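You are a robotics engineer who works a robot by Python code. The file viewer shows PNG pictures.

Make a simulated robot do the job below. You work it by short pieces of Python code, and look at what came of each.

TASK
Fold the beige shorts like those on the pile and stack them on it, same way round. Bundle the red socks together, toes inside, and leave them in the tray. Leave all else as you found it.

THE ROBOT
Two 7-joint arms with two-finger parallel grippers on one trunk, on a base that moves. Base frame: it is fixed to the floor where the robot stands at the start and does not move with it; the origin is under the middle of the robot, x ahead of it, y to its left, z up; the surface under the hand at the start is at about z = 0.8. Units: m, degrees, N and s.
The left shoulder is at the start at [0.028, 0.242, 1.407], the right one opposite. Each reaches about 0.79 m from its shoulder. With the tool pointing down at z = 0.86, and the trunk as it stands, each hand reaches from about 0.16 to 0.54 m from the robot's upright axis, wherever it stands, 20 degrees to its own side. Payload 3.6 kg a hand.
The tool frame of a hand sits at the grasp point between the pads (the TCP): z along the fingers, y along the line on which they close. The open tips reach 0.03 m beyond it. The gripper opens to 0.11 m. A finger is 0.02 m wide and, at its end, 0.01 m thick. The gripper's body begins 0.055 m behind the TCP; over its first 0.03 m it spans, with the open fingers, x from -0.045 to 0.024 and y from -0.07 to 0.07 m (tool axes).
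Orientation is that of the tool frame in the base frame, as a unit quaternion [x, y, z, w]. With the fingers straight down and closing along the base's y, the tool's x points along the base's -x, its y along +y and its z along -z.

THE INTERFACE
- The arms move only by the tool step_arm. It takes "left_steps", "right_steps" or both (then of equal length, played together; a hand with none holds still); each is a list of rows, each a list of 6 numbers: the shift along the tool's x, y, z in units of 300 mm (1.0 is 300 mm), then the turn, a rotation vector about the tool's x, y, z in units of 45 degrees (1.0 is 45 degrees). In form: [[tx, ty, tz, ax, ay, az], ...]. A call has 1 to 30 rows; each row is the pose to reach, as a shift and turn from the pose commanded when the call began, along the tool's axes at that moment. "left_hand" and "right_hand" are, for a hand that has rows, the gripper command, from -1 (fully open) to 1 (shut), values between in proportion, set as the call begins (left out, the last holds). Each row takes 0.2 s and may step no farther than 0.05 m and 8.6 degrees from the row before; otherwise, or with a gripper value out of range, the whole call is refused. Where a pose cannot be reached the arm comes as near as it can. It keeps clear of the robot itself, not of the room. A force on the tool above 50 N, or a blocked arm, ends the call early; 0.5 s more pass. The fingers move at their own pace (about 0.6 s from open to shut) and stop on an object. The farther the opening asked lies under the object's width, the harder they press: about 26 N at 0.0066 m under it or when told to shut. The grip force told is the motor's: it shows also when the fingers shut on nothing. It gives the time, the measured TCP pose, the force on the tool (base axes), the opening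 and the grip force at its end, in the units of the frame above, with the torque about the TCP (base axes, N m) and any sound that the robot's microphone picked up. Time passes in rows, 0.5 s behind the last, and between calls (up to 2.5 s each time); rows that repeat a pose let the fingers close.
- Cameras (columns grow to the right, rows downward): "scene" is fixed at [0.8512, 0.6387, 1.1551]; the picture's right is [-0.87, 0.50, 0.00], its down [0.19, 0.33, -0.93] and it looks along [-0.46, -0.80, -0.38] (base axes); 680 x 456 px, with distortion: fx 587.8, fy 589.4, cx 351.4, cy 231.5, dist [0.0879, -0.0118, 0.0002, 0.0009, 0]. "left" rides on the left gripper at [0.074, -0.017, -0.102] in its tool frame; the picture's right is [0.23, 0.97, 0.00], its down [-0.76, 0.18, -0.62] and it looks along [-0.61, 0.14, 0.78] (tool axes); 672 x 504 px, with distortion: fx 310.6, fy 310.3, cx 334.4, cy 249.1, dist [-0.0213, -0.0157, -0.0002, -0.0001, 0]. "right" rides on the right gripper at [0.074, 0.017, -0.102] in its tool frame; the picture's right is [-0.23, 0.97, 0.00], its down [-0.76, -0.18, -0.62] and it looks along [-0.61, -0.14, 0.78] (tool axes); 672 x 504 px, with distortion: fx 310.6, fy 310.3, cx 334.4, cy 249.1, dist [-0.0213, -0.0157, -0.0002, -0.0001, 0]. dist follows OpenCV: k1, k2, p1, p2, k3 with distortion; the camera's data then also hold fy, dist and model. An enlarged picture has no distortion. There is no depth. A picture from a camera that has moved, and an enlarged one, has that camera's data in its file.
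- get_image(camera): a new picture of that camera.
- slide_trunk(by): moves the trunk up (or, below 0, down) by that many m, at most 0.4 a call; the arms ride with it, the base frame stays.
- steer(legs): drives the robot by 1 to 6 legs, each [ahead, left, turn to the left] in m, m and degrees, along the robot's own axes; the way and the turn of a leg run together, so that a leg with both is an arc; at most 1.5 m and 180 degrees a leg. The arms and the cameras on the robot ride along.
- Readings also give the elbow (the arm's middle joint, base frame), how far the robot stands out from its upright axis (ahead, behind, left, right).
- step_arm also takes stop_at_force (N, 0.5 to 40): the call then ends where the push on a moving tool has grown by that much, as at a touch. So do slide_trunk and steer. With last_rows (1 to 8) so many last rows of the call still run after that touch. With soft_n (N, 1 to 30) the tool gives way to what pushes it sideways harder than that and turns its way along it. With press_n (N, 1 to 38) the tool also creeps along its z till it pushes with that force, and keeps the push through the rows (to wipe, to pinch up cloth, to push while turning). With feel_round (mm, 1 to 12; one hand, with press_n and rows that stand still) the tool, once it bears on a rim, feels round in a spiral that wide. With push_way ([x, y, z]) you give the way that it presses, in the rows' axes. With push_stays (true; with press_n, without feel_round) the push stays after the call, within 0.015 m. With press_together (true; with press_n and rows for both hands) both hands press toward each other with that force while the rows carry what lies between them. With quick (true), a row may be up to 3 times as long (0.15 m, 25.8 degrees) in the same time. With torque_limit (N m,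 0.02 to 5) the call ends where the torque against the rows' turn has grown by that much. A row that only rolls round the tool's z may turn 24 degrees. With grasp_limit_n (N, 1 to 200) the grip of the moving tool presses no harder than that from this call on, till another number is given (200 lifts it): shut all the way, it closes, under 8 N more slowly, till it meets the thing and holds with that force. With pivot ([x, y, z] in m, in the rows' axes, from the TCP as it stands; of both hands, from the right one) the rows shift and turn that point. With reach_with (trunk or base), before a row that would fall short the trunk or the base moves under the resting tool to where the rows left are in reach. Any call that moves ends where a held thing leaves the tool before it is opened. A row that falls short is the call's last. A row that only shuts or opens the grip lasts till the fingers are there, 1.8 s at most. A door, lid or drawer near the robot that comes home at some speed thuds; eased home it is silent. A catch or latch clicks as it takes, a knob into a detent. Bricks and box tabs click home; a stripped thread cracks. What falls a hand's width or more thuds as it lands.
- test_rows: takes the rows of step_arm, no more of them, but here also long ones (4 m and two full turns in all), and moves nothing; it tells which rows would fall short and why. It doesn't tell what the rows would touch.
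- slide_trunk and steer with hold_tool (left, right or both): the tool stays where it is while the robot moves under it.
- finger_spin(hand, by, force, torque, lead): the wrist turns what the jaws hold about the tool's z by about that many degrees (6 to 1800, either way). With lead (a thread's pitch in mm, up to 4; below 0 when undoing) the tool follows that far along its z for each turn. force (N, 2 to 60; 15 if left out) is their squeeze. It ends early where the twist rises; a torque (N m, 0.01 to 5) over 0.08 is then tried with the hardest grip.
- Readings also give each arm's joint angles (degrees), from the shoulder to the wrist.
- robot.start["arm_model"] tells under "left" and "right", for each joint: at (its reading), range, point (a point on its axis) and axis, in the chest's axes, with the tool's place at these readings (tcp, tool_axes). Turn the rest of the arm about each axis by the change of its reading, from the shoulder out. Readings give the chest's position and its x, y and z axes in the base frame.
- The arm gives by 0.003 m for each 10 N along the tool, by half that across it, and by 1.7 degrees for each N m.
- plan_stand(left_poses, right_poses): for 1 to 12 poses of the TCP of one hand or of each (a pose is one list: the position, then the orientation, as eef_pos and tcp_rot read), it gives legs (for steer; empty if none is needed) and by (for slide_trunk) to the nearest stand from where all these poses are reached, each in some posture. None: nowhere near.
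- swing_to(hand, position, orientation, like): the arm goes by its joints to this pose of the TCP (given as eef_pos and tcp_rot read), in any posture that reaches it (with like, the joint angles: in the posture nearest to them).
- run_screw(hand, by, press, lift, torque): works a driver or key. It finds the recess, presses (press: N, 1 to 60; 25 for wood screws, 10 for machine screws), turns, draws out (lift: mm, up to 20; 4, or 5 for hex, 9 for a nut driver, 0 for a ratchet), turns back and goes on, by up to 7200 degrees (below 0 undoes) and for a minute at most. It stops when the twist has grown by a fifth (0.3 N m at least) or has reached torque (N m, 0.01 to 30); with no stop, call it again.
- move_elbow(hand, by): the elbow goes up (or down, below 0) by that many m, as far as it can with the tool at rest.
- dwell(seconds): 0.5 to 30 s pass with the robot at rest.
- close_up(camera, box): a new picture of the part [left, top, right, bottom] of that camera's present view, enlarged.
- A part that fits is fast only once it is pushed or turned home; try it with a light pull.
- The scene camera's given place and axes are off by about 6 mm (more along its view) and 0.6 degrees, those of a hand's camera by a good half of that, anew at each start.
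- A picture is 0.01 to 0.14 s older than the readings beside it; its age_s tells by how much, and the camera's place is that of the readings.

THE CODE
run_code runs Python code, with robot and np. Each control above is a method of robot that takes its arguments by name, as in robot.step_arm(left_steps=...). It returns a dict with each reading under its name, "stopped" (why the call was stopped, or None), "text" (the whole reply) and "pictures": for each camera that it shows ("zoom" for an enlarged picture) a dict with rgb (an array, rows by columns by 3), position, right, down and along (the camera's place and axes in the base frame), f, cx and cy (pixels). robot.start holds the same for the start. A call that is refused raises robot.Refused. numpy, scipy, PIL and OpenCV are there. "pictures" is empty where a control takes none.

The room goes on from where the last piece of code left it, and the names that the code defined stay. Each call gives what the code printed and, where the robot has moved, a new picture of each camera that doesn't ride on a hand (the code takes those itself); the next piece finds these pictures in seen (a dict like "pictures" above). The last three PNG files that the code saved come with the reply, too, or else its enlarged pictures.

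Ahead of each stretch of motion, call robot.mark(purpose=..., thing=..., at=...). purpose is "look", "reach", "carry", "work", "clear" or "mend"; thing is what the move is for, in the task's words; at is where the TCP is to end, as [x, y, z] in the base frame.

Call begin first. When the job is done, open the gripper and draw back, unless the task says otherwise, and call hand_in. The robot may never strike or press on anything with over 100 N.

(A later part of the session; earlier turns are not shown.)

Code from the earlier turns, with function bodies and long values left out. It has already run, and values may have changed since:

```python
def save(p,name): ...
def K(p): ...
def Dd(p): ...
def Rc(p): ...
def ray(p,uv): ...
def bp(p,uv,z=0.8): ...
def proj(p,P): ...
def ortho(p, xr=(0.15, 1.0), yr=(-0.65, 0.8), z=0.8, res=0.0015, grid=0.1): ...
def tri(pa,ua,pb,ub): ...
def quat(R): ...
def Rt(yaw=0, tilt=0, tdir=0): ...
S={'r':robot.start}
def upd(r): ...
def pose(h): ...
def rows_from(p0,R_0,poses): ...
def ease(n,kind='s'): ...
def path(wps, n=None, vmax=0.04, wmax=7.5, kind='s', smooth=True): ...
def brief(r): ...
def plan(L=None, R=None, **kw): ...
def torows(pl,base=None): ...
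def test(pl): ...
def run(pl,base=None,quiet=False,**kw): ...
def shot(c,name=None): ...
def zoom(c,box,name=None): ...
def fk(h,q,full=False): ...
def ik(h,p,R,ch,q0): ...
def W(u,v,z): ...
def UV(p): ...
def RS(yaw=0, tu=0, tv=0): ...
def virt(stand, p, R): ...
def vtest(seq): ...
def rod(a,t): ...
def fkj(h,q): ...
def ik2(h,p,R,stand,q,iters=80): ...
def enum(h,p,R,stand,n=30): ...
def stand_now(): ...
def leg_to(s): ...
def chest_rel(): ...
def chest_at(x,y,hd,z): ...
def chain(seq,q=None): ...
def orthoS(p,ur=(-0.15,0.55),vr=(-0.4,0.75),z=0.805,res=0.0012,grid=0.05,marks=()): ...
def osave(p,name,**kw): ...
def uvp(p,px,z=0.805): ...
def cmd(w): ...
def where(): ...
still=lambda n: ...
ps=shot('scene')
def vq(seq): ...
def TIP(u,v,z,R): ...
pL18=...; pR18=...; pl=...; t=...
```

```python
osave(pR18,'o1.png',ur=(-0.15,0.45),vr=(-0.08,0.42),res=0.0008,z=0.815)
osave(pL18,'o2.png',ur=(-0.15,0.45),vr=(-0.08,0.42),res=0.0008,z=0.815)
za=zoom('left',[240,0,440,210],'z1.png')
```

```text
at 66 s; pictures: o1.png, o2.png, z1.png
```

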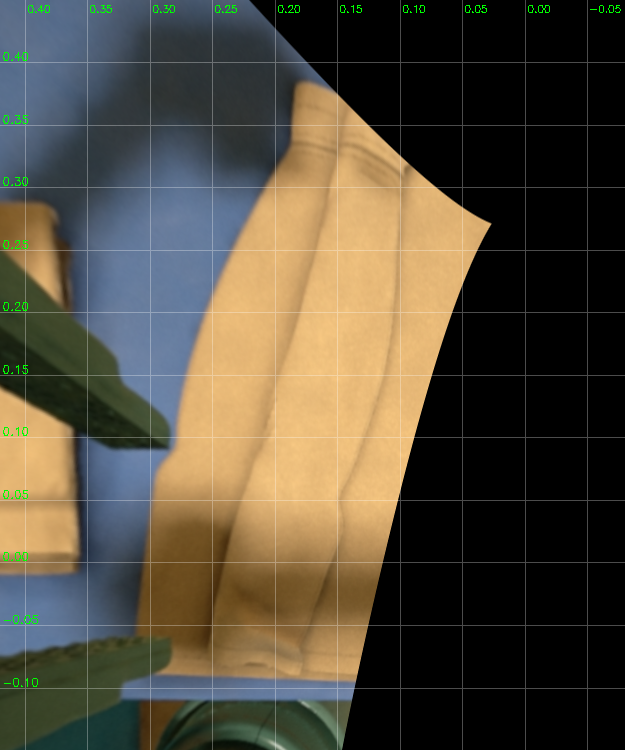

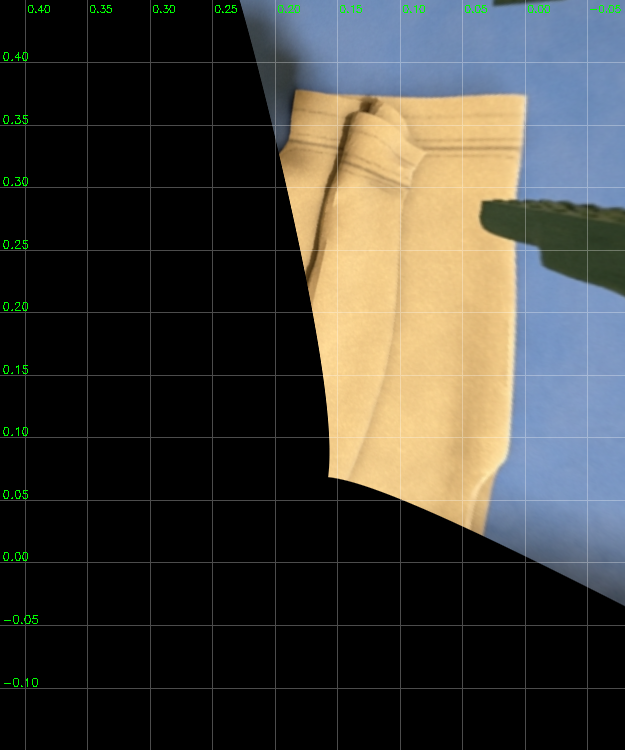

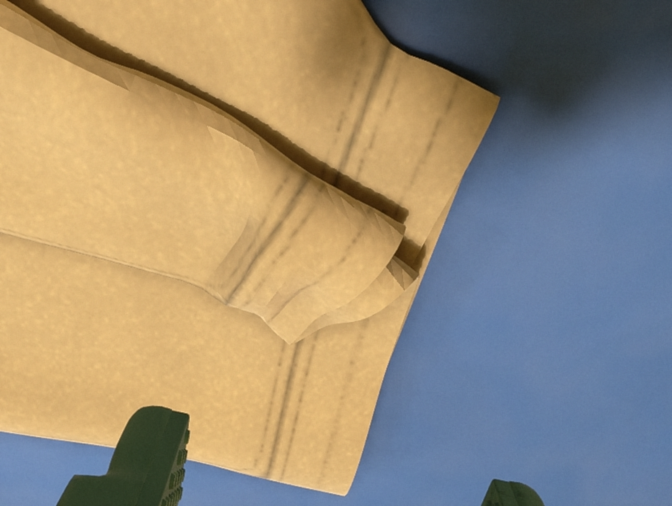

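```python
zb=zoom('right',[240,20,440,200],'z2.png'); zc=zoom('scene',[480,330,680,456],'z3.png'); zd=zoom('right',[0,20,240,200],'z4.png')
```

```text
at 66 s; pictures: z2.png, z3.png, z4.png
```

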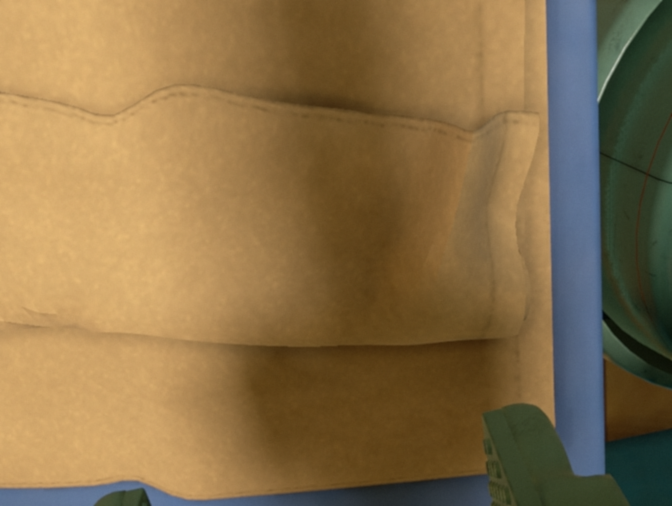

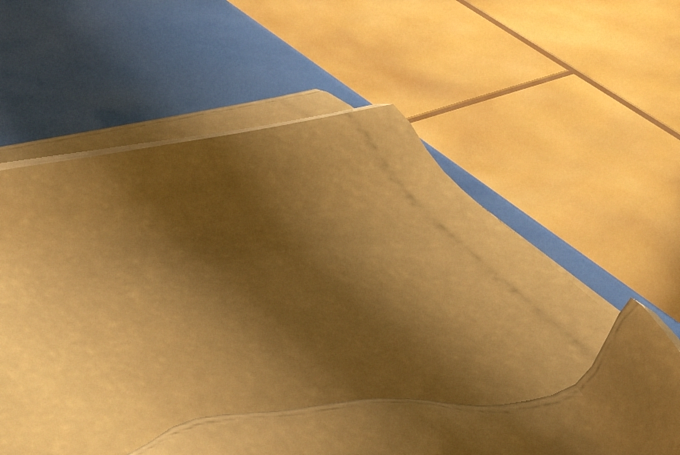

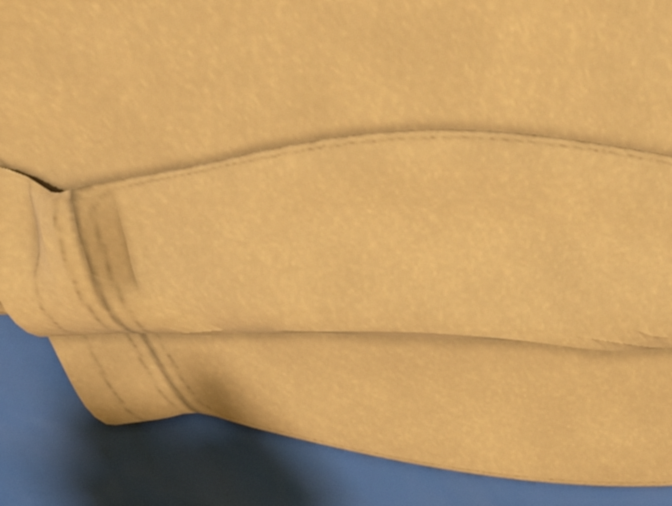

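```python
robot.mark(purpose='mend',thing='turn out the folded-back flap of the beige shorts',at=W(-0.005,0.135,0.845).tolist())
RLs=RS(-96,0,-20); RRs=RS(76)
pl=plan(L=[TIP(0.265,0.08,0.88,RLs),TIP(0.25,0.066,0.822,RLs)],R=[TIP(-0.005,0.14,0.88,RRs),TIP(-0.005,0.135,0.819,RRs)],n=9)
t=test(pl)
if 'every row' in t['text']:
    r=run(pl,left_hand=-1,right_hand=-1); where()
    r=upd(robot.step_arm(left_steps=still(12),right_steps=still(12),press_n=2.5)); brief(r); where()
    print(r['left_mean force'],r['right_mean force'])
    pL19=shot('left','l.png'); pR19=shot('right','r.png')
```

```text
every row is in reach
{'clock': 68.5, 'stopped': None, 'robot x, y, heading': [0.2146, 0.5676, -24.5], 'chest position': [0.2586, 0.5439, 1.1909]}
left pos [0.7483, 0.2795, 0.8502] F [-0.1, 0.1, 0.1] w 0.11 g 0.0 q [65.9, -7.6, -45.7, 42.6, 72.6, -90.9, -16.4] el [0.596, 0.5871, 1.0412]
right pos [0.502, 0.3672, 0.8491] F [0.1, -0.4, 0.6] w 0.11 g 0.0 q [79.3, 24.3, -99.9, 117.2, 97.1, -99.6, 32.5] el [0.3851, 0.1071, 1.0881]
left err mm [-0.7 -1.   0. ] deg 0.4
right err mm [-0.3 -0.5  0.1] deg 0.2
left uvz [0.2494 0.0752 0.8502]
right uvz [-0.0053  0.1345  0.8491]
{'clock': 71.3, 'stopped': None, 'robot x, y, heading': [0.2146, 0.5676, -24.5], 'chest position': [0.2586, 0.544, 1.1909]}
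left pos [0.7475, 0.2765, 0.8414] F [0.0, 0.4, 1.3] w 0.11 g 0.1 q [66.1, -8.7, -45.9, 39.4, 71.7, -88.5, -18.4] el [0.5929, 0.581, 1.043]
right pos [0.5017, 0.3671, 0.8419] F [0.1, 0.0, 0.3] w 0.11 g 0.1 q [78.4, 24.2, -100.2, 116.5, 95.8, -99.0, 31.9] el [0.384, 0.108, 1.083]
left uvz [0.2489 0.0721 0.8414]
right uvz [-0.0055  0.1343  0.8419]
[-0.13, 0.04, 0.41] [0.16, -0.14, 0.4]
at 71 s; pictures: scene, l.png, r.png
```

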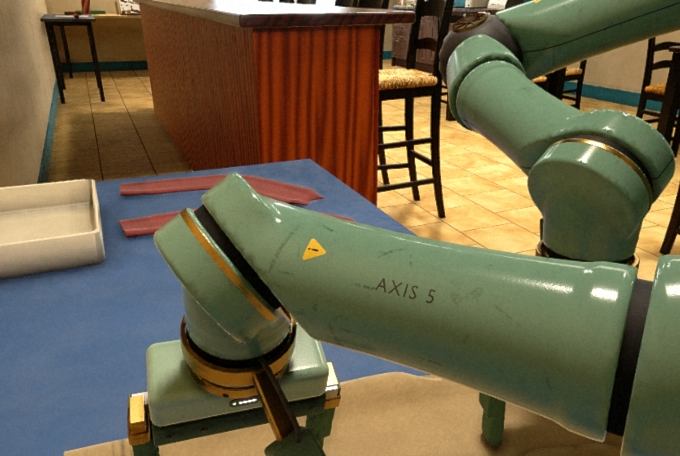

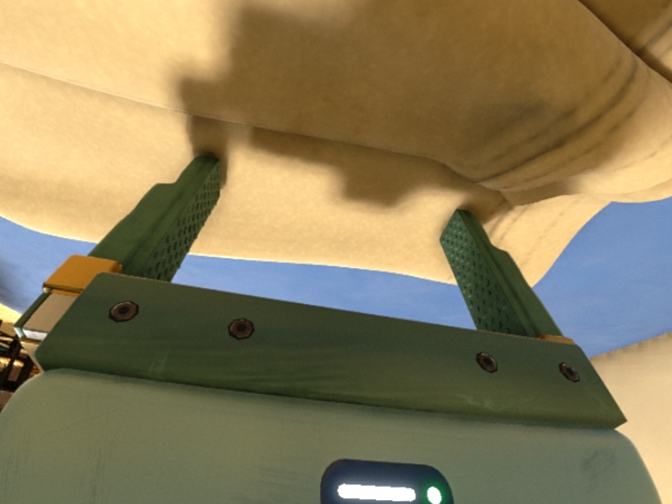

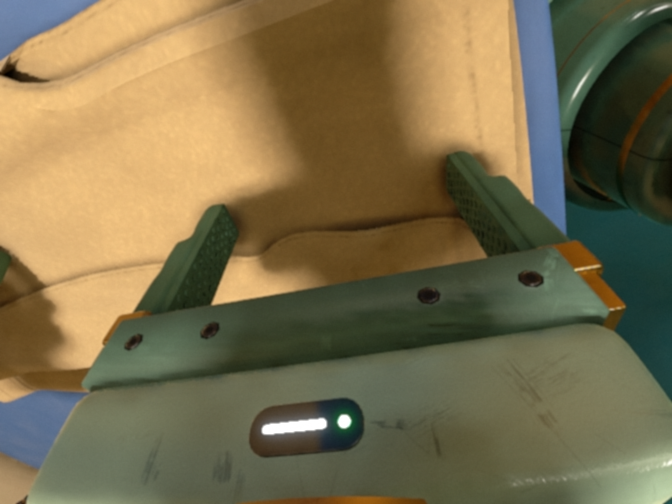

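```python
pL,RL=pose('left'); pR,RR=pose('right')
dL=W(0.012,0.065,0.002)-W(0,0,0); dR=W(0.016,0.078,0.0)-W(0,0,0)
pl={'left':[(pL+dL*[s,s,min(1,4*s)],RL) for s in ease(8)],'right':[(pR+dR*s,RR) for s in ease(8)]}
r=run(pl); where()
pL20=shot('left','l.png'); pR20=shot('right','r.png')
```

```text
{'clock': 73.4, 'stopped': None, 'robot x, y, heading': [0.2146, 0.5676, -24.5], 'chest position': [0.2587, 0.544, 1.1909]}
left pos [0.7674, 0.3394, 0.8433] F [0.1, 0.0, 0.2] w 0.11 g 0.0 q [59.8, 2.6, -43.5, 57.2, 76.1, -97.3, -14.0] el [0.6089, 0.6419, 1.011]
right pos [0.5263, 0.4429, 0.8418] F [0.1, 0.0, 0.3] w 0.11 g 0.1 q [78.7, 9.3, -100.7, 106.8, 98.2, -99.9, 37.5] el [0.4311, 0.174, 1.079]
left err mm [ 0.6 -0.3 -0.1] deg 0.0
right err mm [-0.1  0.1 -0.1] deg 0.1
left uvz [0.2616 0.1369 0.8433]
right uvz [0.0103 0.2124 0.8418]
at 73 s; pictures: scene, l.png, r.png
```

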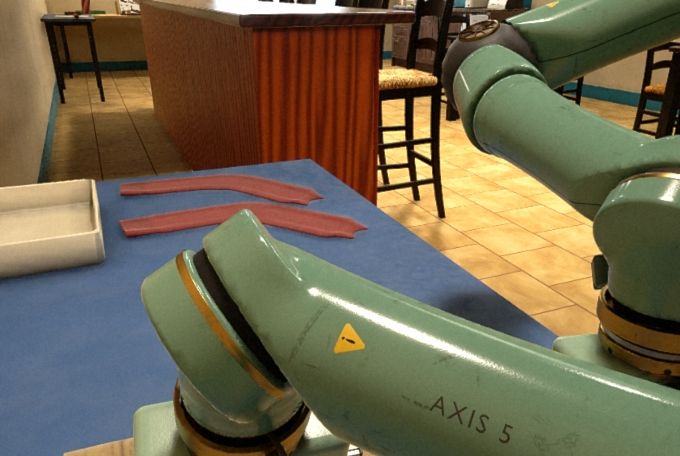

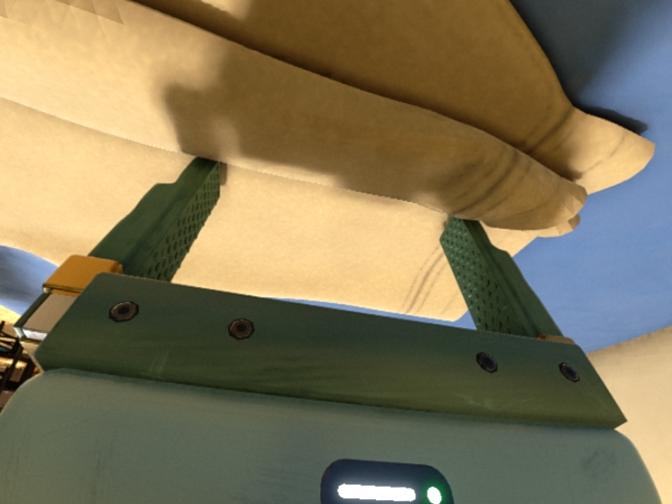

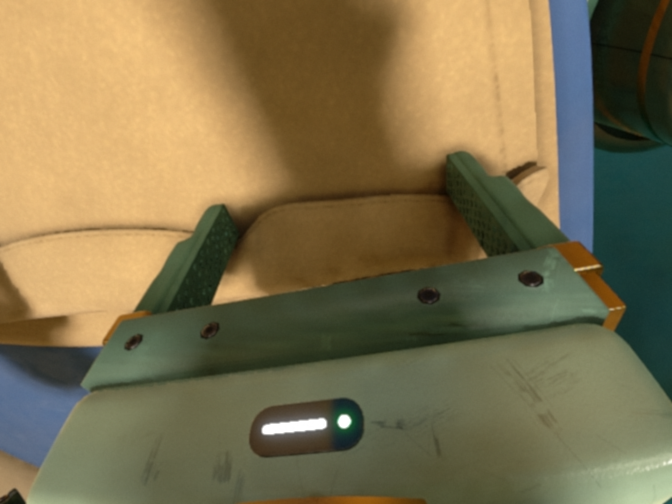

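```python
print('lower waist corner',uvp(pL20,[(655,148),(573,105)],0.807).tolist(),'fold waist',uvp(pL20,[(460,320)],0.815).tolist())
print('hem',uvp(pR20,[(548,20),(556,150),(527,20),(537,150)],0.808).tolist())
pL,RL=pose('left'); pR,RR=pose('right')
off=lambda u,v,z: W(u,v,z)-W(0,0,0)
pl=plan(L=[(pL+off(0.008,0.05,0.003),RL),(pL+off(0.016,0.105,0.008),RL),(pL+off(0.02,0.135,0.03),RL),(pL+off(0.02,0.12,0.13),RS(-96,0,-10))],
        R=[(pR+off(0.008,0.05,0.002),RR),(pR+off(0.016,0.10,0.006),RR),(pR+off(0.018,0.125,0.03),RR),(pR+off(0.0,0.07,0.17),RR)],n=18,kind='lin')
t=test(pl)
if 'every row' in t['text']:
    r=run(pl); where()
    pL21=shot('left','l.png'); pR21=shot('right','r.png')
```

```text
lower waist corner [[0.3899, 0.1761], [0.3408, 0.1866]] fold waist [[0.3966, -0.0204]]
hem [[-0.0933, 0.1831], [-0.0913, 0.2373], [-0.086, 0.1798], [-0.0833, 0.2333]]
every row is in reach
{'clock': 77.5, 'stopped': None, 'robot x, y, heading': [0.2146, 0.5676, -24.5], 'chest position': [0.2587, 0.5439, 1.1906]}
left pos [0.8014, 0.4562, 0.9734] F [0.0, 0.1, -0.6] w 0.11 g 0.1 q [71.0, 21.4, -47.8, 77.9, 108.1, -129.7, 10.5] el [0.6661, 0.7258, 1.0692]
right pos [0.5343, 0.5131, 1.0116] F [0.6, -0.1, 0.5] w 0.11 g 0.0 q [100.0, -3.2, -88.8, 105.7, 127.6, -110.2, 50.5] el [0.4761, 0.229, 1.1979]
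left err mm [ 0.5 -0.2  0.1] deg 0.4
right err mm [ 0.1  0.6 -0.2] deg 0.1
left uvz [0.2821 0.2568 0.9734]
right uvz [0.0103 0.2831 1.0116]
at 77 s; pictures: scene, l.png, r.png
```

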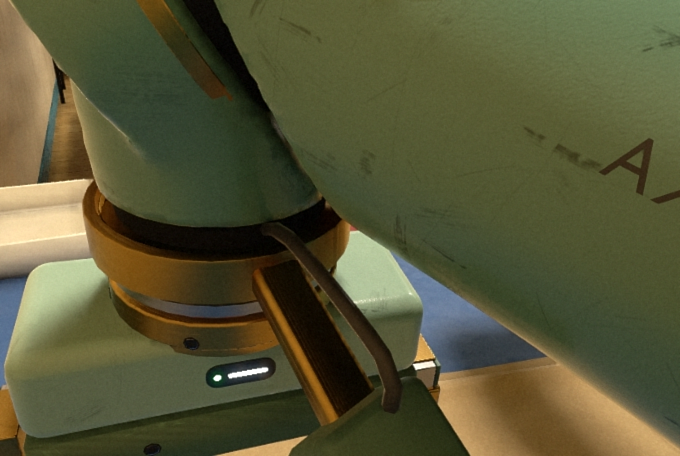

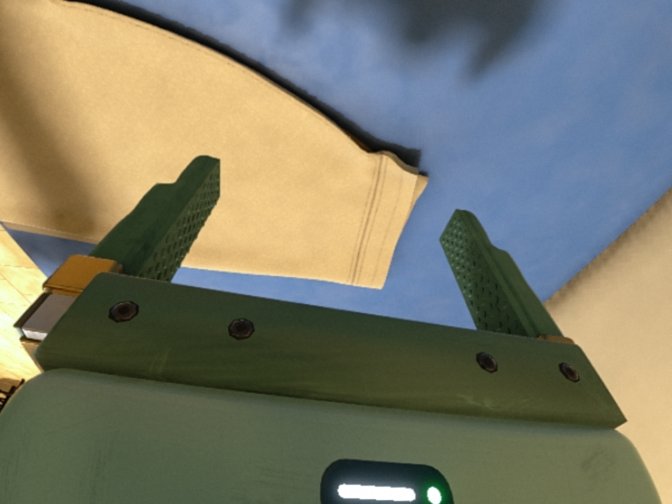

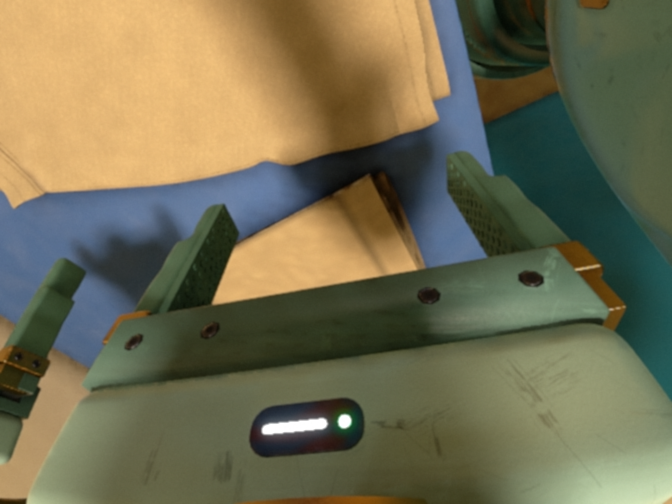

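```python
osave(pR21,'o1.png',ur=(-0.15,0.45),vr=(-0.08,0.45),res=0.0008,z=0.81)
osave(pL21,'o2.png',ur=(-0.15,0.45),vr=(-0.08,0.45),res=0.0008,z=0.81)
za=zoom('left',[320,125,450,225],'z1.png')
```

```text
at 77 s; pictures: o1.png, o2.png, z1.png
```

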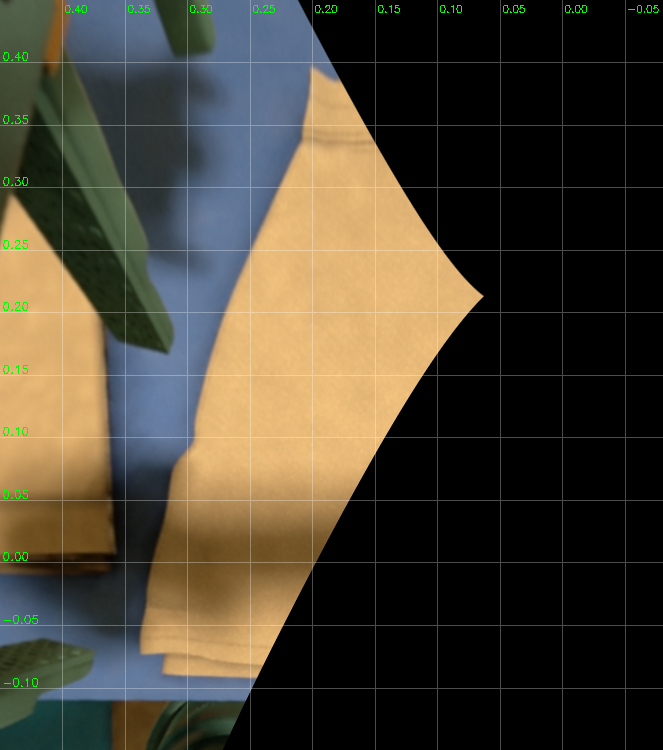

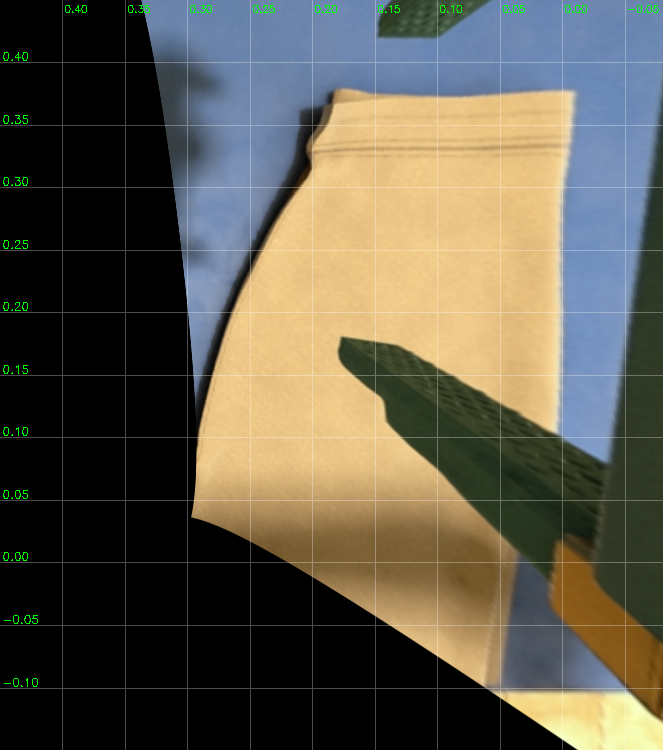

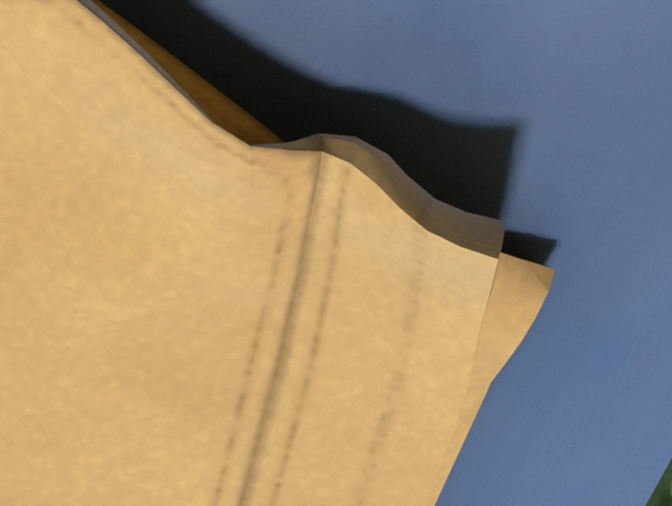

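```python
zc=S['r']['chest position'][2]
def both(u,vr,vl,z,tu,lean=0,yaw=0):
    return TIP(u,vl,z,RS(-90+yaw,tu,-lean)),TIP(u,vr,z,RS(90+yaw,tu,lean))
for D in [(-0.275,0.09,0,zc)]:
  for lean in [0,8,15]:
    seq=[(D,TIP(0.31,0.2,0.92,RS(-92,0,-10)),TIP(0.2,0.05,0.94,RS(85,0,0))),(D,)+both(0.335,0.015,0.168,0.86,0,lean),(D,)+both(0.335,0.015,0.168,0.808,0,lean),
      (D,)+both(0.30,0.015,0.168,0.92,15,lean),(D,)+both(0.22,0.015,0.168,1.1,30,lean),(D,)+both(0.17,0.015,0.168,1.28,40,lean)]
    print(D,lean,[l[:160] for l in vq(seq).split('\n')])
for C in [(-0.46,0.28,15,zc),(-0.42,0.28,15,zc),(-0.44,0.22,20,zc),(-0.42,0.32,8,zc)]:
  for lean in [0,10]:
    s2=seq+[(C,)+both(0.05,0.375,0.53,1.28,40,lean),(C,)+both(0.12,0.375,0.53,1.19,35,lean),(C,)+both(0.27,0.375,0.53,1.05,35,lean),(C,)+both(0.15,0.375,0.53,1.0,45,lean),(C,)+both(0.06,0.375,0.53,0.87,55,lean)]
    print(C,lean,[l[:160] for l in vq(s2).split('\n')])
```

```text
(-0.275, 0.09, 0, 1.1906) 0 ['every row is in reach']
(-0.275, 0.09, 0, 1.1906) 8 ['every row is in reach']
(-0.275, 0.09, 0, 1.1906) 15 ['every row is in reach']
(-0.46, 0.28, 15, 1.1906) 0 ['every row is in reach']
(-0.46, 0.28, 15, 1.1906) 10 ['every row is in reach']
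(-0.42, 0.28, 15, 1.1906) 0 ['every row is in reach']
(-0.42, 0.28, 15, 1.1906) 10 ['every row is in reach']
(-0.44, 0.22, 20, 1.1906) 0 ['every row is in reach']
(-0.44, 0.22, 20, 1.1906) 10 ['left hand would fall short: row 9 (row 9: the arm is stretched; short by 0.009 m and 0.0 degrees; another posture of the arm reaches the last pose; with reach_w']
(-0.42, 0.32, 8, 1.1906) 0 ['every row is in reach']
(-0.42, 0.32, 8, 1.1906) 10 ['every row is in reach']
at 77 s; pictures: scene
```

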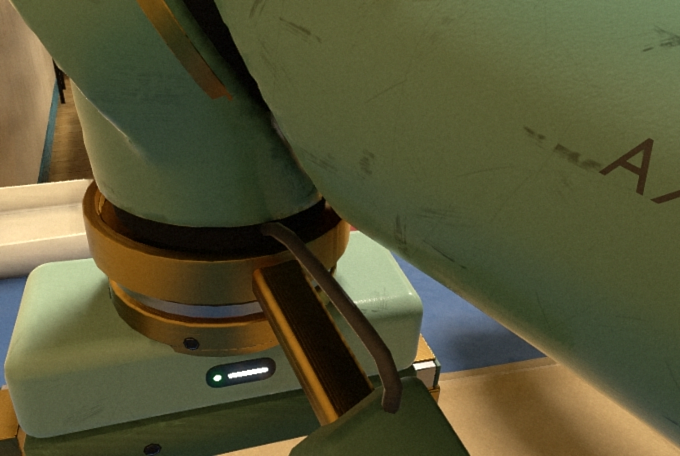

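```python
a=np.array([0.1659,0.1479])
for uv in [(494,200),(497,240),(510,260),(530,275),(552,287),(549,305),(532,310)]:
    d=ray(ps,uv)[0]; o=np.array(ps['position'])
    t=((a-o[:2])@d[:2])/(d[:2]@d[:2]); P=o+t*d
    print(uv,'r',round(np.linalg.norm(P[:2]-a),3),'z',round(P[2],3))
```

```text
(494, 200) r 0.152 z 0.876
(497, 240) r 0.142 z 0.814
(510, 260) r 0.121 z 0.783
(530, 275) r 0.09 z 0.761
(552, 287) r 0.058 z 0.745
(549, 305) r 0.058 z 0.715
(532, 310) r 0.081 z 0.703
at 77 s; pictures: none, as the robot has not moved
```

```python
D=(-0.292,0.09,-1,zc)
for uu in [-0.292,-0.305]:
    Dx=(uu,)+D[1:]
    seq=[(Dx,TIP(0.31,0.2,0.92,RS(-92,0,-10)),TIP(0.2,0.05,0.94,RS(85,0,0))),(Dx,)+both(0.335,0.015,0.168,0.86,0,0),(Dx,)+both(0.335,0.015,0.168,0.808,0,0)]
    print([l[:200] for l in vq(seq).split('\n')])
robot.mark(purpose='reach',thing='both waistband corners of the beige shorts',at=W(0.335,0.168,0.84).tolist())
lg=leg_to(D); print(lg)
r=upd(robot.steer(legs=[lg])); brief(r); print(stand_now()); where()
pl=plan(L=[TIP(0.333,0.168,0.87,RS(-92,0,-3))],R=[TIP(0.2,0.06,0.95,RS(85,0,0)),TIP(0.333,0.015,0.87,RS(88,0,3))])
t=test(pl)
if 'every row' in t['text']:
    r=run(pl,left_hand=cmd(0.05),right_hand=cmd(0.05)); where()
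    pL22=shot('left','l.png'); pR22=shot('right','r.png')
```

```text
['right hand would fall short: row 3 (row 3: the arm is stretched; short by 0.018 m and 0.0 degrees; the last pose is in reach with the trunk moved by -0.1 m; with reach_with the robot looks for a place']
['left hand would fall short: row 3 (row 3: the arm is stretched; short by 0.018 m and 0.0 degrees; the last pose is in reach with the trunk moved by -0.1 m; with reach_with the robot looks for a place ', 'right hand would fall short: row 2, 3 (row 2: the arm is stretched; short by 0.009 m and 0.0 degrees; the last pose is in reach with the trunk moved by -0.15 m; with reach_with the robot looks for a p']
[0.056238635665430546, -0.20535699954664718, 17.0]
{'clock': 79.4, 'stopped': None, 'robot x, y, heading': [0.2078, 0.3511, -8.1], 'chest position': [0.2571, 0.34, 1.1907]}
left pos [0.8023, 0.41, 0.9732] F [-0.3, -0.1, 0.5] w 0.11 g 0.0 q [70.9, 21.4, -47.7, 77.9, 108.1, -129.6, 10.4] el [0.5949, 0.631, 1.069]
right pos [0.5292, 0.3884, 1.0113] F [0.2, -0.3, 0.2] w 0.11 g 0.0 q [100.0, -3.3, -88.9, 105.7, 127.7, -110.2, 50.6] el [0.5542, 0.101, 1.1978]
(np.float64(-0.295742420929276), np.float64(0.08516848280256589), -1.5999999999999996, 1.1907)
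left uvz [0.2883 0.211  0.9732]
right uvz [0.0194 0.1586 1.0113]
every row is in reach
{'clock': 82.6, 'stopped': None, 'robot x, y, heading': [0.2077, 0.3515, -8.1], 'chest position': [0.257, 0.3406, 1.1903]}
left pos [0.8413, 0.3642, 0.9003] F [-0.4, 0.0, 0.0] w 0.0503 g 0.1 q [74.3, 4.1, -50.0, 45.1, 87.9, -116.5, -21.2] el [0.6009, 0.535, 1.078]
right pos [0.8239, 0.2085, 0.9002] F [-0.1, 0.2, 0.3] w 0.0503 g 0.0 q [85.1, -5.3, -75.5, 26.9, 103.7, -100.8, -27.3] el [0.5479, 0.112, 1.1249]
left err mm [-0.8  0.4  0.3] deg 0.3
right err mm [-0.5 -0.1  0.2] deg 0.2
left uvz [0.3322 0.1699 0.9003]
right uvz [0.3325 0.0132 0.9002]
at 83 s; pictures: scene, l.png, r.png
```

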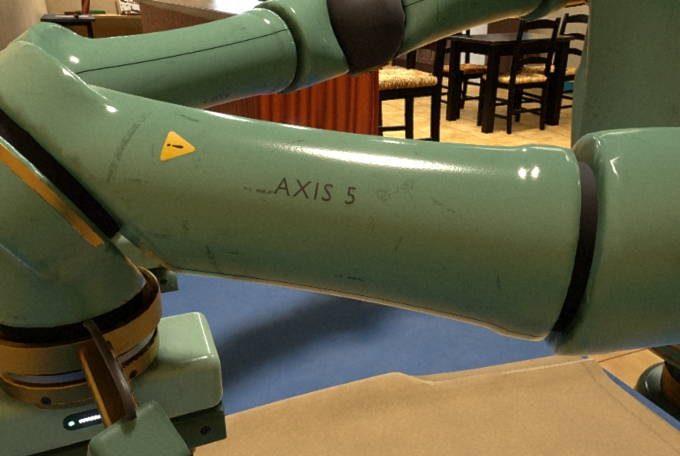

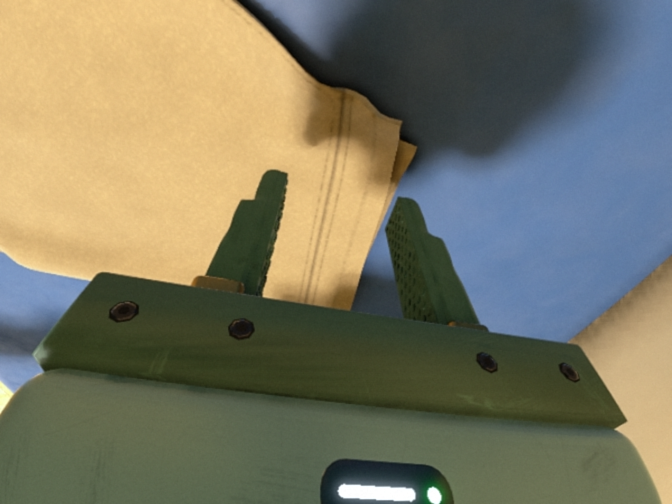

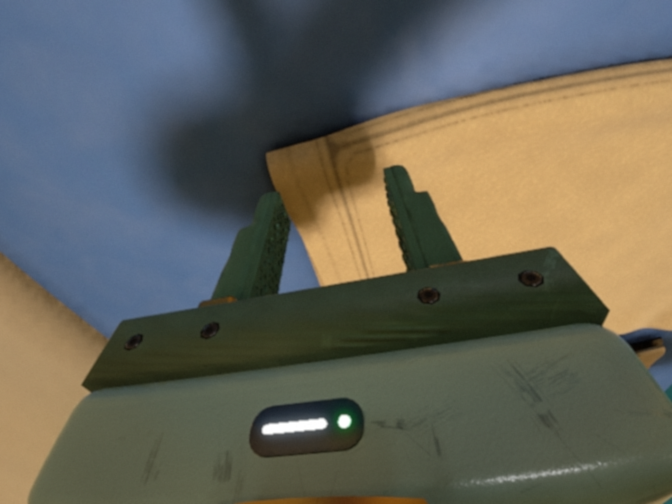

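```python
osave(pL22,'o1.png',ur=(0.2,0.45),vr=(-0.05,0.25),res=0.0005,z=0.812,grid=0.02)
osave(pR22,'o2.png',ur=(0.2,0.45),vr=(-0.05,0.25),res=0.0005,z=0.812,grid=0.02)
for a,b in [((402,121),(320,None)),]: pass
P,e=tri(pL21,(427,177),pL22,(417,147)); print('lower corner',UV(P),P[2],e)
P,e=tri(pL21,(417,174),pL22,(402,121)); print('upper corner',UV(P),P[2],e)
for ll,lr in [(0,0),(4,8),(8,12),(8,16)]:
    pl=plan(L=[TIP(0.335,0.168,0.803,RS(-92,0,-ll))],R=[TIP(0.335,0.015,0.803,RS(88,0,lr))],n=4)
    print(ll,lr,[l[:130] for l in robot.test_rows(**torows(pl))['text'].split('\n')])
```

```text
lower corner [[0.38361129 0.17581934]] 0.799593414472028 0.003539030188086636
upper corner [[0.35955724 0.19988051]] 0.8329768947440053 0.002937202833838399
0 0 ['right hand would fall short: row 2, 3, 4 (row 2: the arm is stretched; short by 0.01 m and 0.0 degrees; the last pose is in reach ']
4 8 ['right hand would fall short: row 3, 4 (row 3: the arm is stretched; short by 0.017 m and 1.0 degrees; the last pose is in reach wi']
8 12 ['right hand would fall short: row 3, 4 (row 3: the arm is stretched; short by 0.003 m and 0.0 degrees; the last pose is in reach wi']
8 16 ['right hand would fall short: row 4 (row 4: the arm is stretched; short by 0.006 m and 1.0 degrees; the last pose is in reach with ']
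at 83 s; pictures: scene, o1.png, o2.png
```

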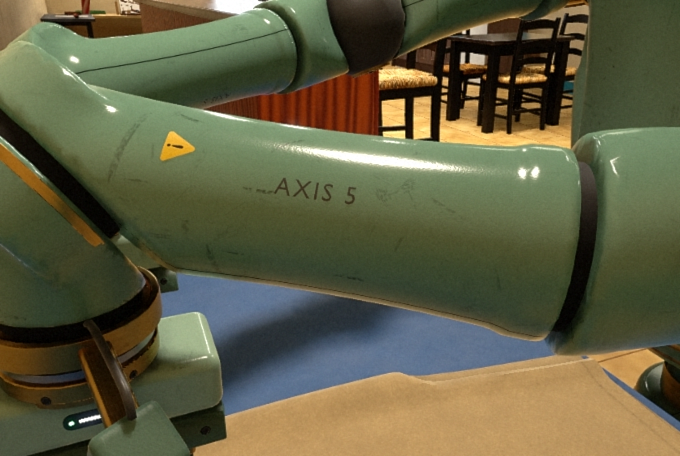

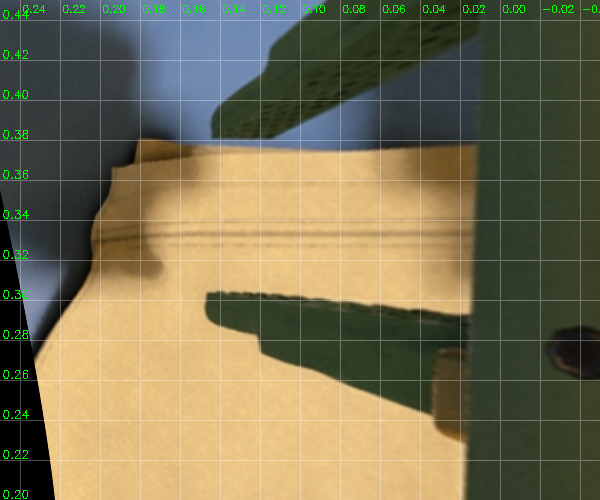

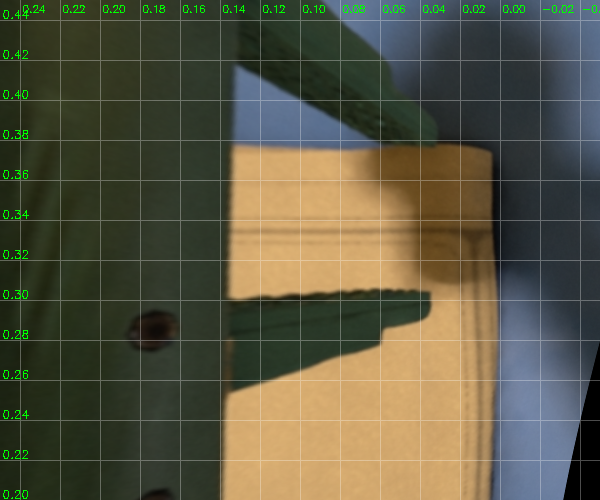

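```python
RLw=RS(-91,4,-3); RRw=RS(89,4,8)
pl=plan(L=[TIP(0.335,0.165,0.803,RLw)],R=[TIP(0.335,0.022,0.803,RRw)],n=4)
t=test(pl)
if 'every row' in t['text']:
    pl=plan(L=[TIP(0.335,0.165,0.818,RLw)],R=[TIP(0.335,0.022,0.82,RRw)],n=5)
    r=run(pl,quiet=True)
    r=upd(robot.step_arm(left_steps=still(8),right_steps=still(8),press_n=7)); brief(r); where()
    pL23=shot('left','l.png'); pR23=shot('right','r.png')
```

```text
every row is in reach
{'clock': 86.4, 'stopped': None, 'robot x, y, heading': [0.2078, 0.3516, -8.1], 'chest position': [0.2562, 0.3411, 1.1904]}
left pos [0.8428, 0.3604, 0.839] F [0.7, 1.0, 5.4] w 0.0499 g 0.1 q [69.7, 2.9, -52.5, 41.4, 77.4, -101.2, -29.2] el [0.5901, 0.53, 1.0541]
right pos [0.8257, 0.2148, 0.8409] F [0.0, -0.6, 4.8] w 0.0503 g 0.0 q [78.7, -4.5, -74.9, 26.3, 97.0, -86.0, -37.0] el [0.5391, 0.1091, 1.092]
left uvz [0.3341 0.1663 0.839 ]
right uvz [0.3336 0.0197 0.8409]
at 86 s; pictures: scene, l.png, r.png
```

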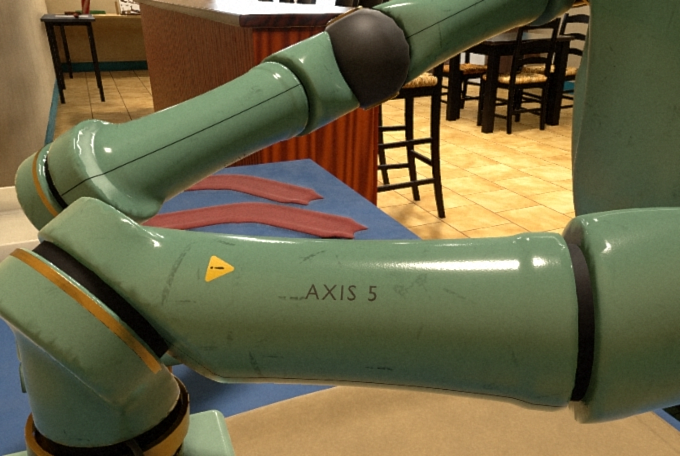

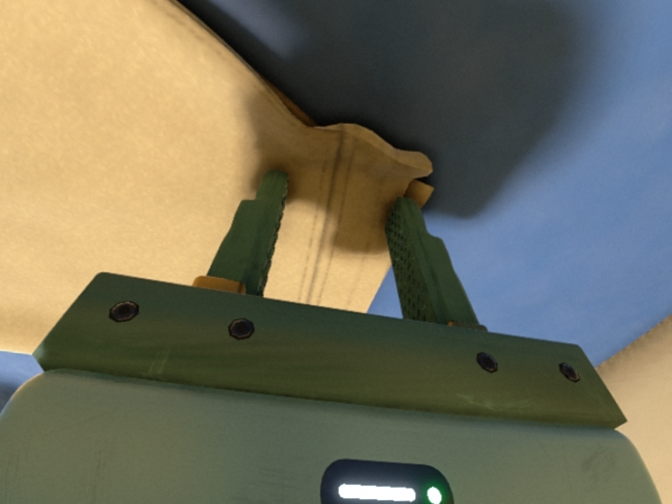

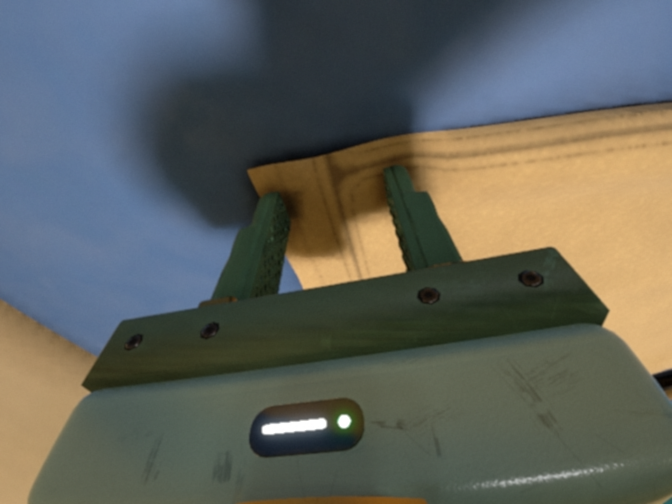

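```python
robot.mark(purpose='work',thing='pinch the waistband of the beige shorts',at=W(0.32,0.166,0.839).tolist())
d=off(-0.015,0,0); pl={}
for h in ['left','right']:
    p,R=pose(h); pl[h]=[(p+d*s,R) for s in (0.3,0.6,0.85,1,1,1,1)]
r=run(pl,press_n=7,left_hand=1,right_hand=1,grasp_limit_n=7.5)
r=upd(robot.step_arm(left_steps=still(4),right_steps=still(4),press_n=6,left_hand=1,right_hand=1,grasp_limit_n=25)); brief(r); where()
pL24=shot('left','l.png'); pR24=shot('right','r.png')
```

```text
{'clock': 90.1, 'stopped': None, 'robot x, y, heading': [0.2077, 0.3515, -8.1], 'chest position': [0.2562, 0.341, 1.1903]}
left pos [0.8282, 0.3608, 0.8384] F [0.0, -2.1, 6.5] w 0.0129 g 4.5 q [66.9, 5.7, -52.6, 49.7, 78.5, -104.9, -23.9] el [0.585, 0.546, 1.04]
right pos [0.8121, 0.2169, 0.8402] F [0.6, 0.5, 7.1] w 0.0113 g 4.8 q [76.8, 1.7, -75.9, 40.2, 96.0, -87.6, -28.4] el [0.535, 0.0759, 1.0797]
left err mm [ 0.3 -1.3 -0.6] deg 0.1
right err mm [ 1.3  0.4 -0.7] deg 0.5
{'clock': 91.2, 'stopped': None, 'robot x, y, heading': [0.2077, 0.3516, -8.1], 'chest position': [0.2561, 0.341, 1.1903]}
left pos [0.8277, 0.3606, 0.8385] F [0.1, -1.1, 5.9] w 0.0105 g 24.2 q [66.7, 5.9, -52.5, 50.2, 78.6, -104.8, -23.8] el [0.5851, 0.5471, 1.039]
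right pos [0.8122, 0.2176, 0.8405] F [0.1, 0.3, 6.6] w 0.0059 g 14.1 q [76.9, 1.1, -75.6, 39.0, 96.4, -88.0, -29.0] el [0.5349, 0.079, 1.0812]
left uvz [0.3191 0.1648 0.8385]
right uvz [0.3199 0.0209 0.8405]
at 91 s; pictures: scene, l.png, r.png
```

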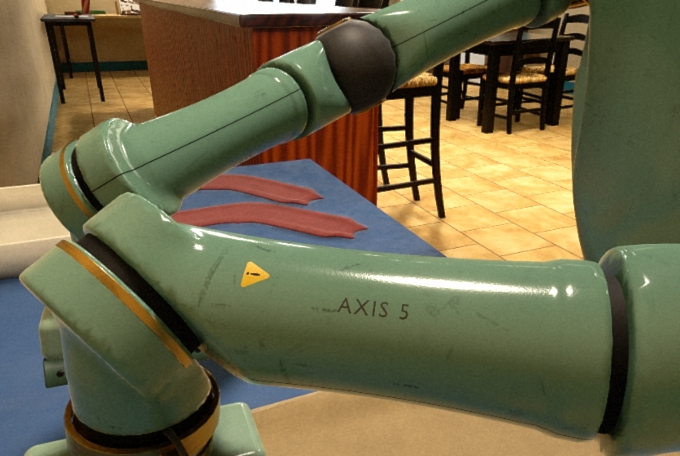

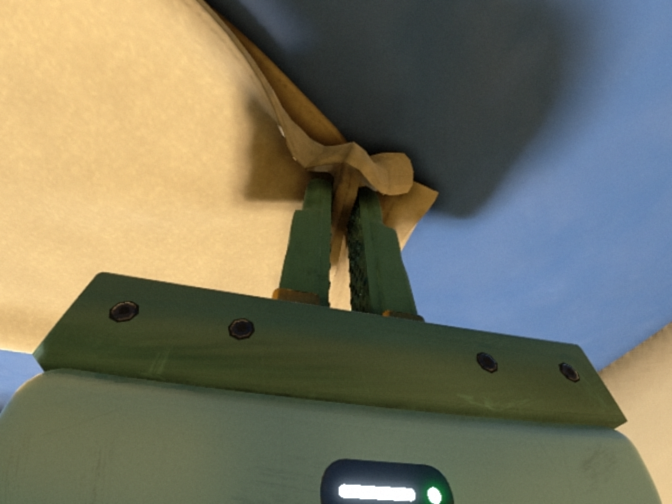

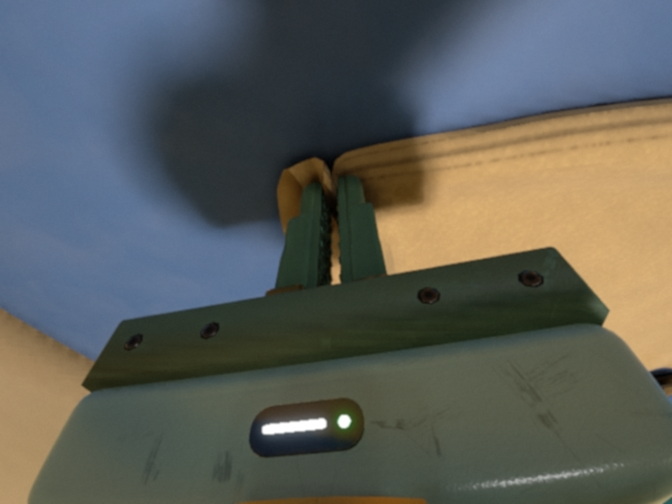

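```python
robot.mark(purpose='mend',thing='pinch all layers of the waistband of the beige shorts',at=W(0.353,0.165,0.836).tolist())
def tip(h):
    p,R=pose(h); t=p+0.03*R[:,2]; return np.r_[UV(t)[0],t[2]]
p,R=pose('left'); d=off(0.016,0,0)
r=run({'left':[(p+d*s,R) for s in (0.4,0.8,1,1,1)]},press_n=3,left_hand=cmd(0.052),quiet=True)
tr=tip('right'); print(tr)
pl=plan(L=[TIP(0.337,0.165,0.835,RS(-91,2,-4))],R=[TIP(tr[0],tr[1],tr[2]+0.005,RS(89,16,10))],n=4)
r=run(pl,left_hand=cmd(0.07)); where()
pL25=shot('left','l.png'); pR25=shot('right','r.png')
s0=stand_now(); tr=tip('right')
for hd,dv in [(-8,0),(-10,0),(-12,0),(-10,-0.03),(-12,-0.03)]:
    E=(s0[0],s0[1]+dv,hd,s0[3])
    seq=[(E,TIP(0.356,0.165,0.83,RS(-91,-4,-4)),pose('right')),(E,TIP(0.356,0.165,0.80,RS(-91,-4,-4)),pose('right')),(E,TIP(0.334,0.165,0.80,RS(-91,-10,-4)),pose('right'))]
    print(hd,dv,[l[:130] for l in vq(seq).split('\n')])
```

```text
[0.32193189 0.02521848 0.81089004]
{'clock': 94.3, 'stopped': None, 'robot x, y, heading': [0.2077, 0.3516, -8.1], 'chest position': [0.257, 0.3408, 1.1904]}
left pos [0.8457, 0.3606, 0.863] F [-0.4, -0.2, -0.4] w 0.0698 g 0.1 q [71.8, 2.6, -50.4, 41.1, 80.5, -106.5, -27.2] el [0.5951, 0.5279, 1.0651]
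right pos [0.8053, 0.2167, 0.8418] F [0.7, 0.9, 2.4] w 0.0051 g 26.1 q [73.9, 11.9, -79.0, 62.6, 82.9, -78.2, -17.8] el [0.5191, 0.022, 1.064]
left err mm [ 1.  -0.4 -1.9] deg 0.5
right err mm [-0.7 -0.7 -2.5] deg 0.6
left uvz [0.337  0.1668 0.863 ]
right uvz [0.3131 0.0193 0.8418]
-8 0 ['left hand would fall short: row 3 (row 3: the arm is stretched; short by 0.008 m and 3.0 degrees; the last pose is in reach with t']
-10 0 ['every row is in reach']
-12 0 ['every row is in reach']
-10 -0.03 ['every row is in reach']
-12 -0.03 ['every row is in reach']
at 94 s; pictures: scene, l.png, r.png
```

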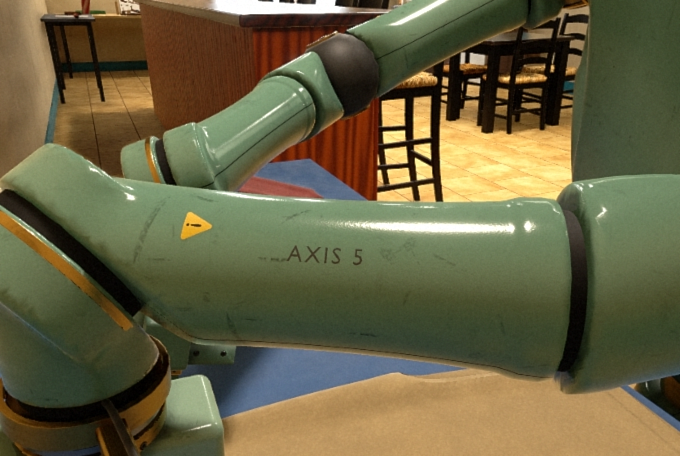

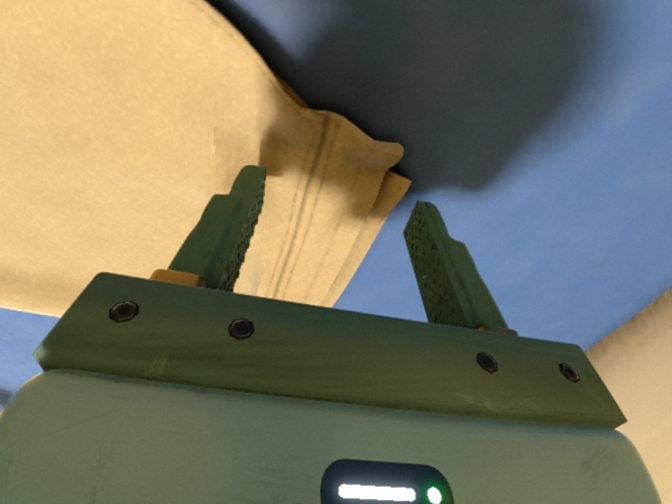

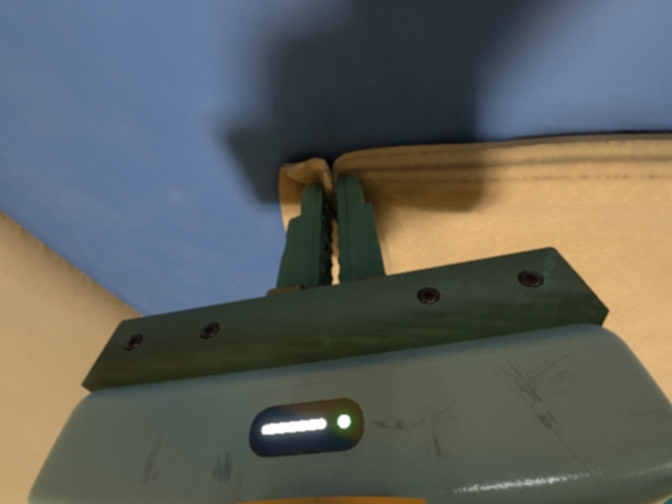

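```python
E=(s0[0]-0.002,s0[1],-12,s0[3]); lg=leg_to(E); print(lg)
r=upd(robot.steer(legs=[lg],hold_tool='both')); brief(r); print(stand_now()); where()
pL26=shot('left','l.png')
osave(pL26,'o1.png',ur=(0.2,0.45),vr=(-0.0,0.25),res=0.0005,z=0.805,grid=0.02)
```

```text
[-0.0019886599426909807, -0.00023713334139451584, -10.4]
{'clock': 96.4, 'stopped': None, 'robot x, y, heading': [0.2048, 0.3462, -18.7], 'chest position': [0.2528, 0.3311, 1.1904]}
left pos [0.8464, 0.359, 0.8633] F [-0.4, -0.1, -0.1] w 0.0698 g 0.1 q [63.1, 21.2, -45.7, 63.7, 87.3, -115.1, -13.9] el [0.621, 0.5598, 1.0329]
right pos [0.8052, 0.2154, 0.8413] F [-0.4, 0.5, 2.9] w 0.0051 g 25.8 q [75.4, -9.8, -76.9, 36.9, 82.9, -74.3, -34.4] el [0.4859, 0.083, 1.0761]
(np.float64(-0.29816844074884297), np.float64(0.07996037106844689), -12.2, 1.1904)
left uvz [0.3379 0.1653 0.8633]
right uvz [0.3132 0.018  0.8413]
at 96 s; pictures: scene, l.png, o1.png
```

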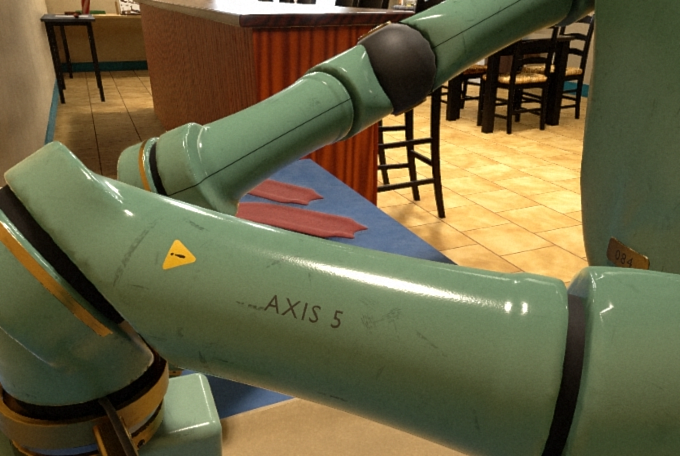

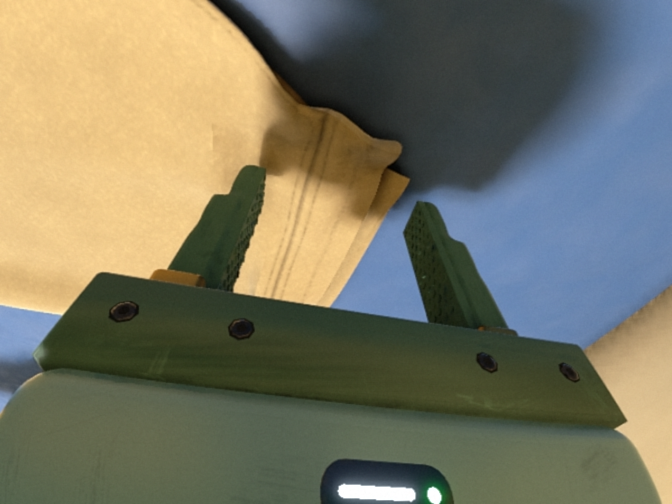

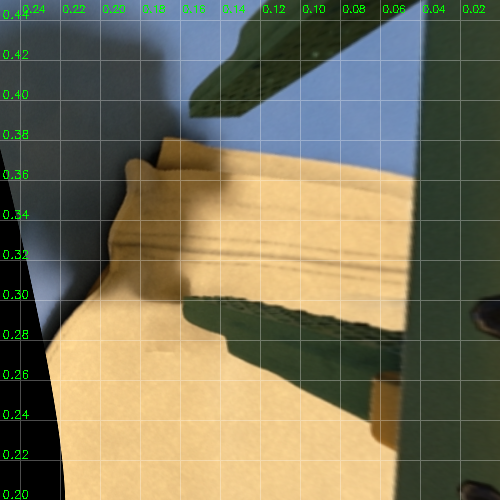

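```python
R4=RS(-88,-4,-2)
pl=plan(L=[TIP(0.353,0.154,0.828,R4),TIP(0.353,0.154,0.812,R4)],n=5)
t=test(pl)
r=run(pl,quiet=True)
r=upd(robot.step_arm(left_steps=still(8),press_n=7)); print(r['left_contact_force'],r['left_wrist_torque'],tip('left'))
pL27=shot('left','l.png')
```

```text
every row is in reach
[-1.9, 0.5, 6.6] [0.09, -0.03, 0.03] [0.35281557 0.15381349 0.8052739 ]
at 100 s; pictures: scene, l.png
```

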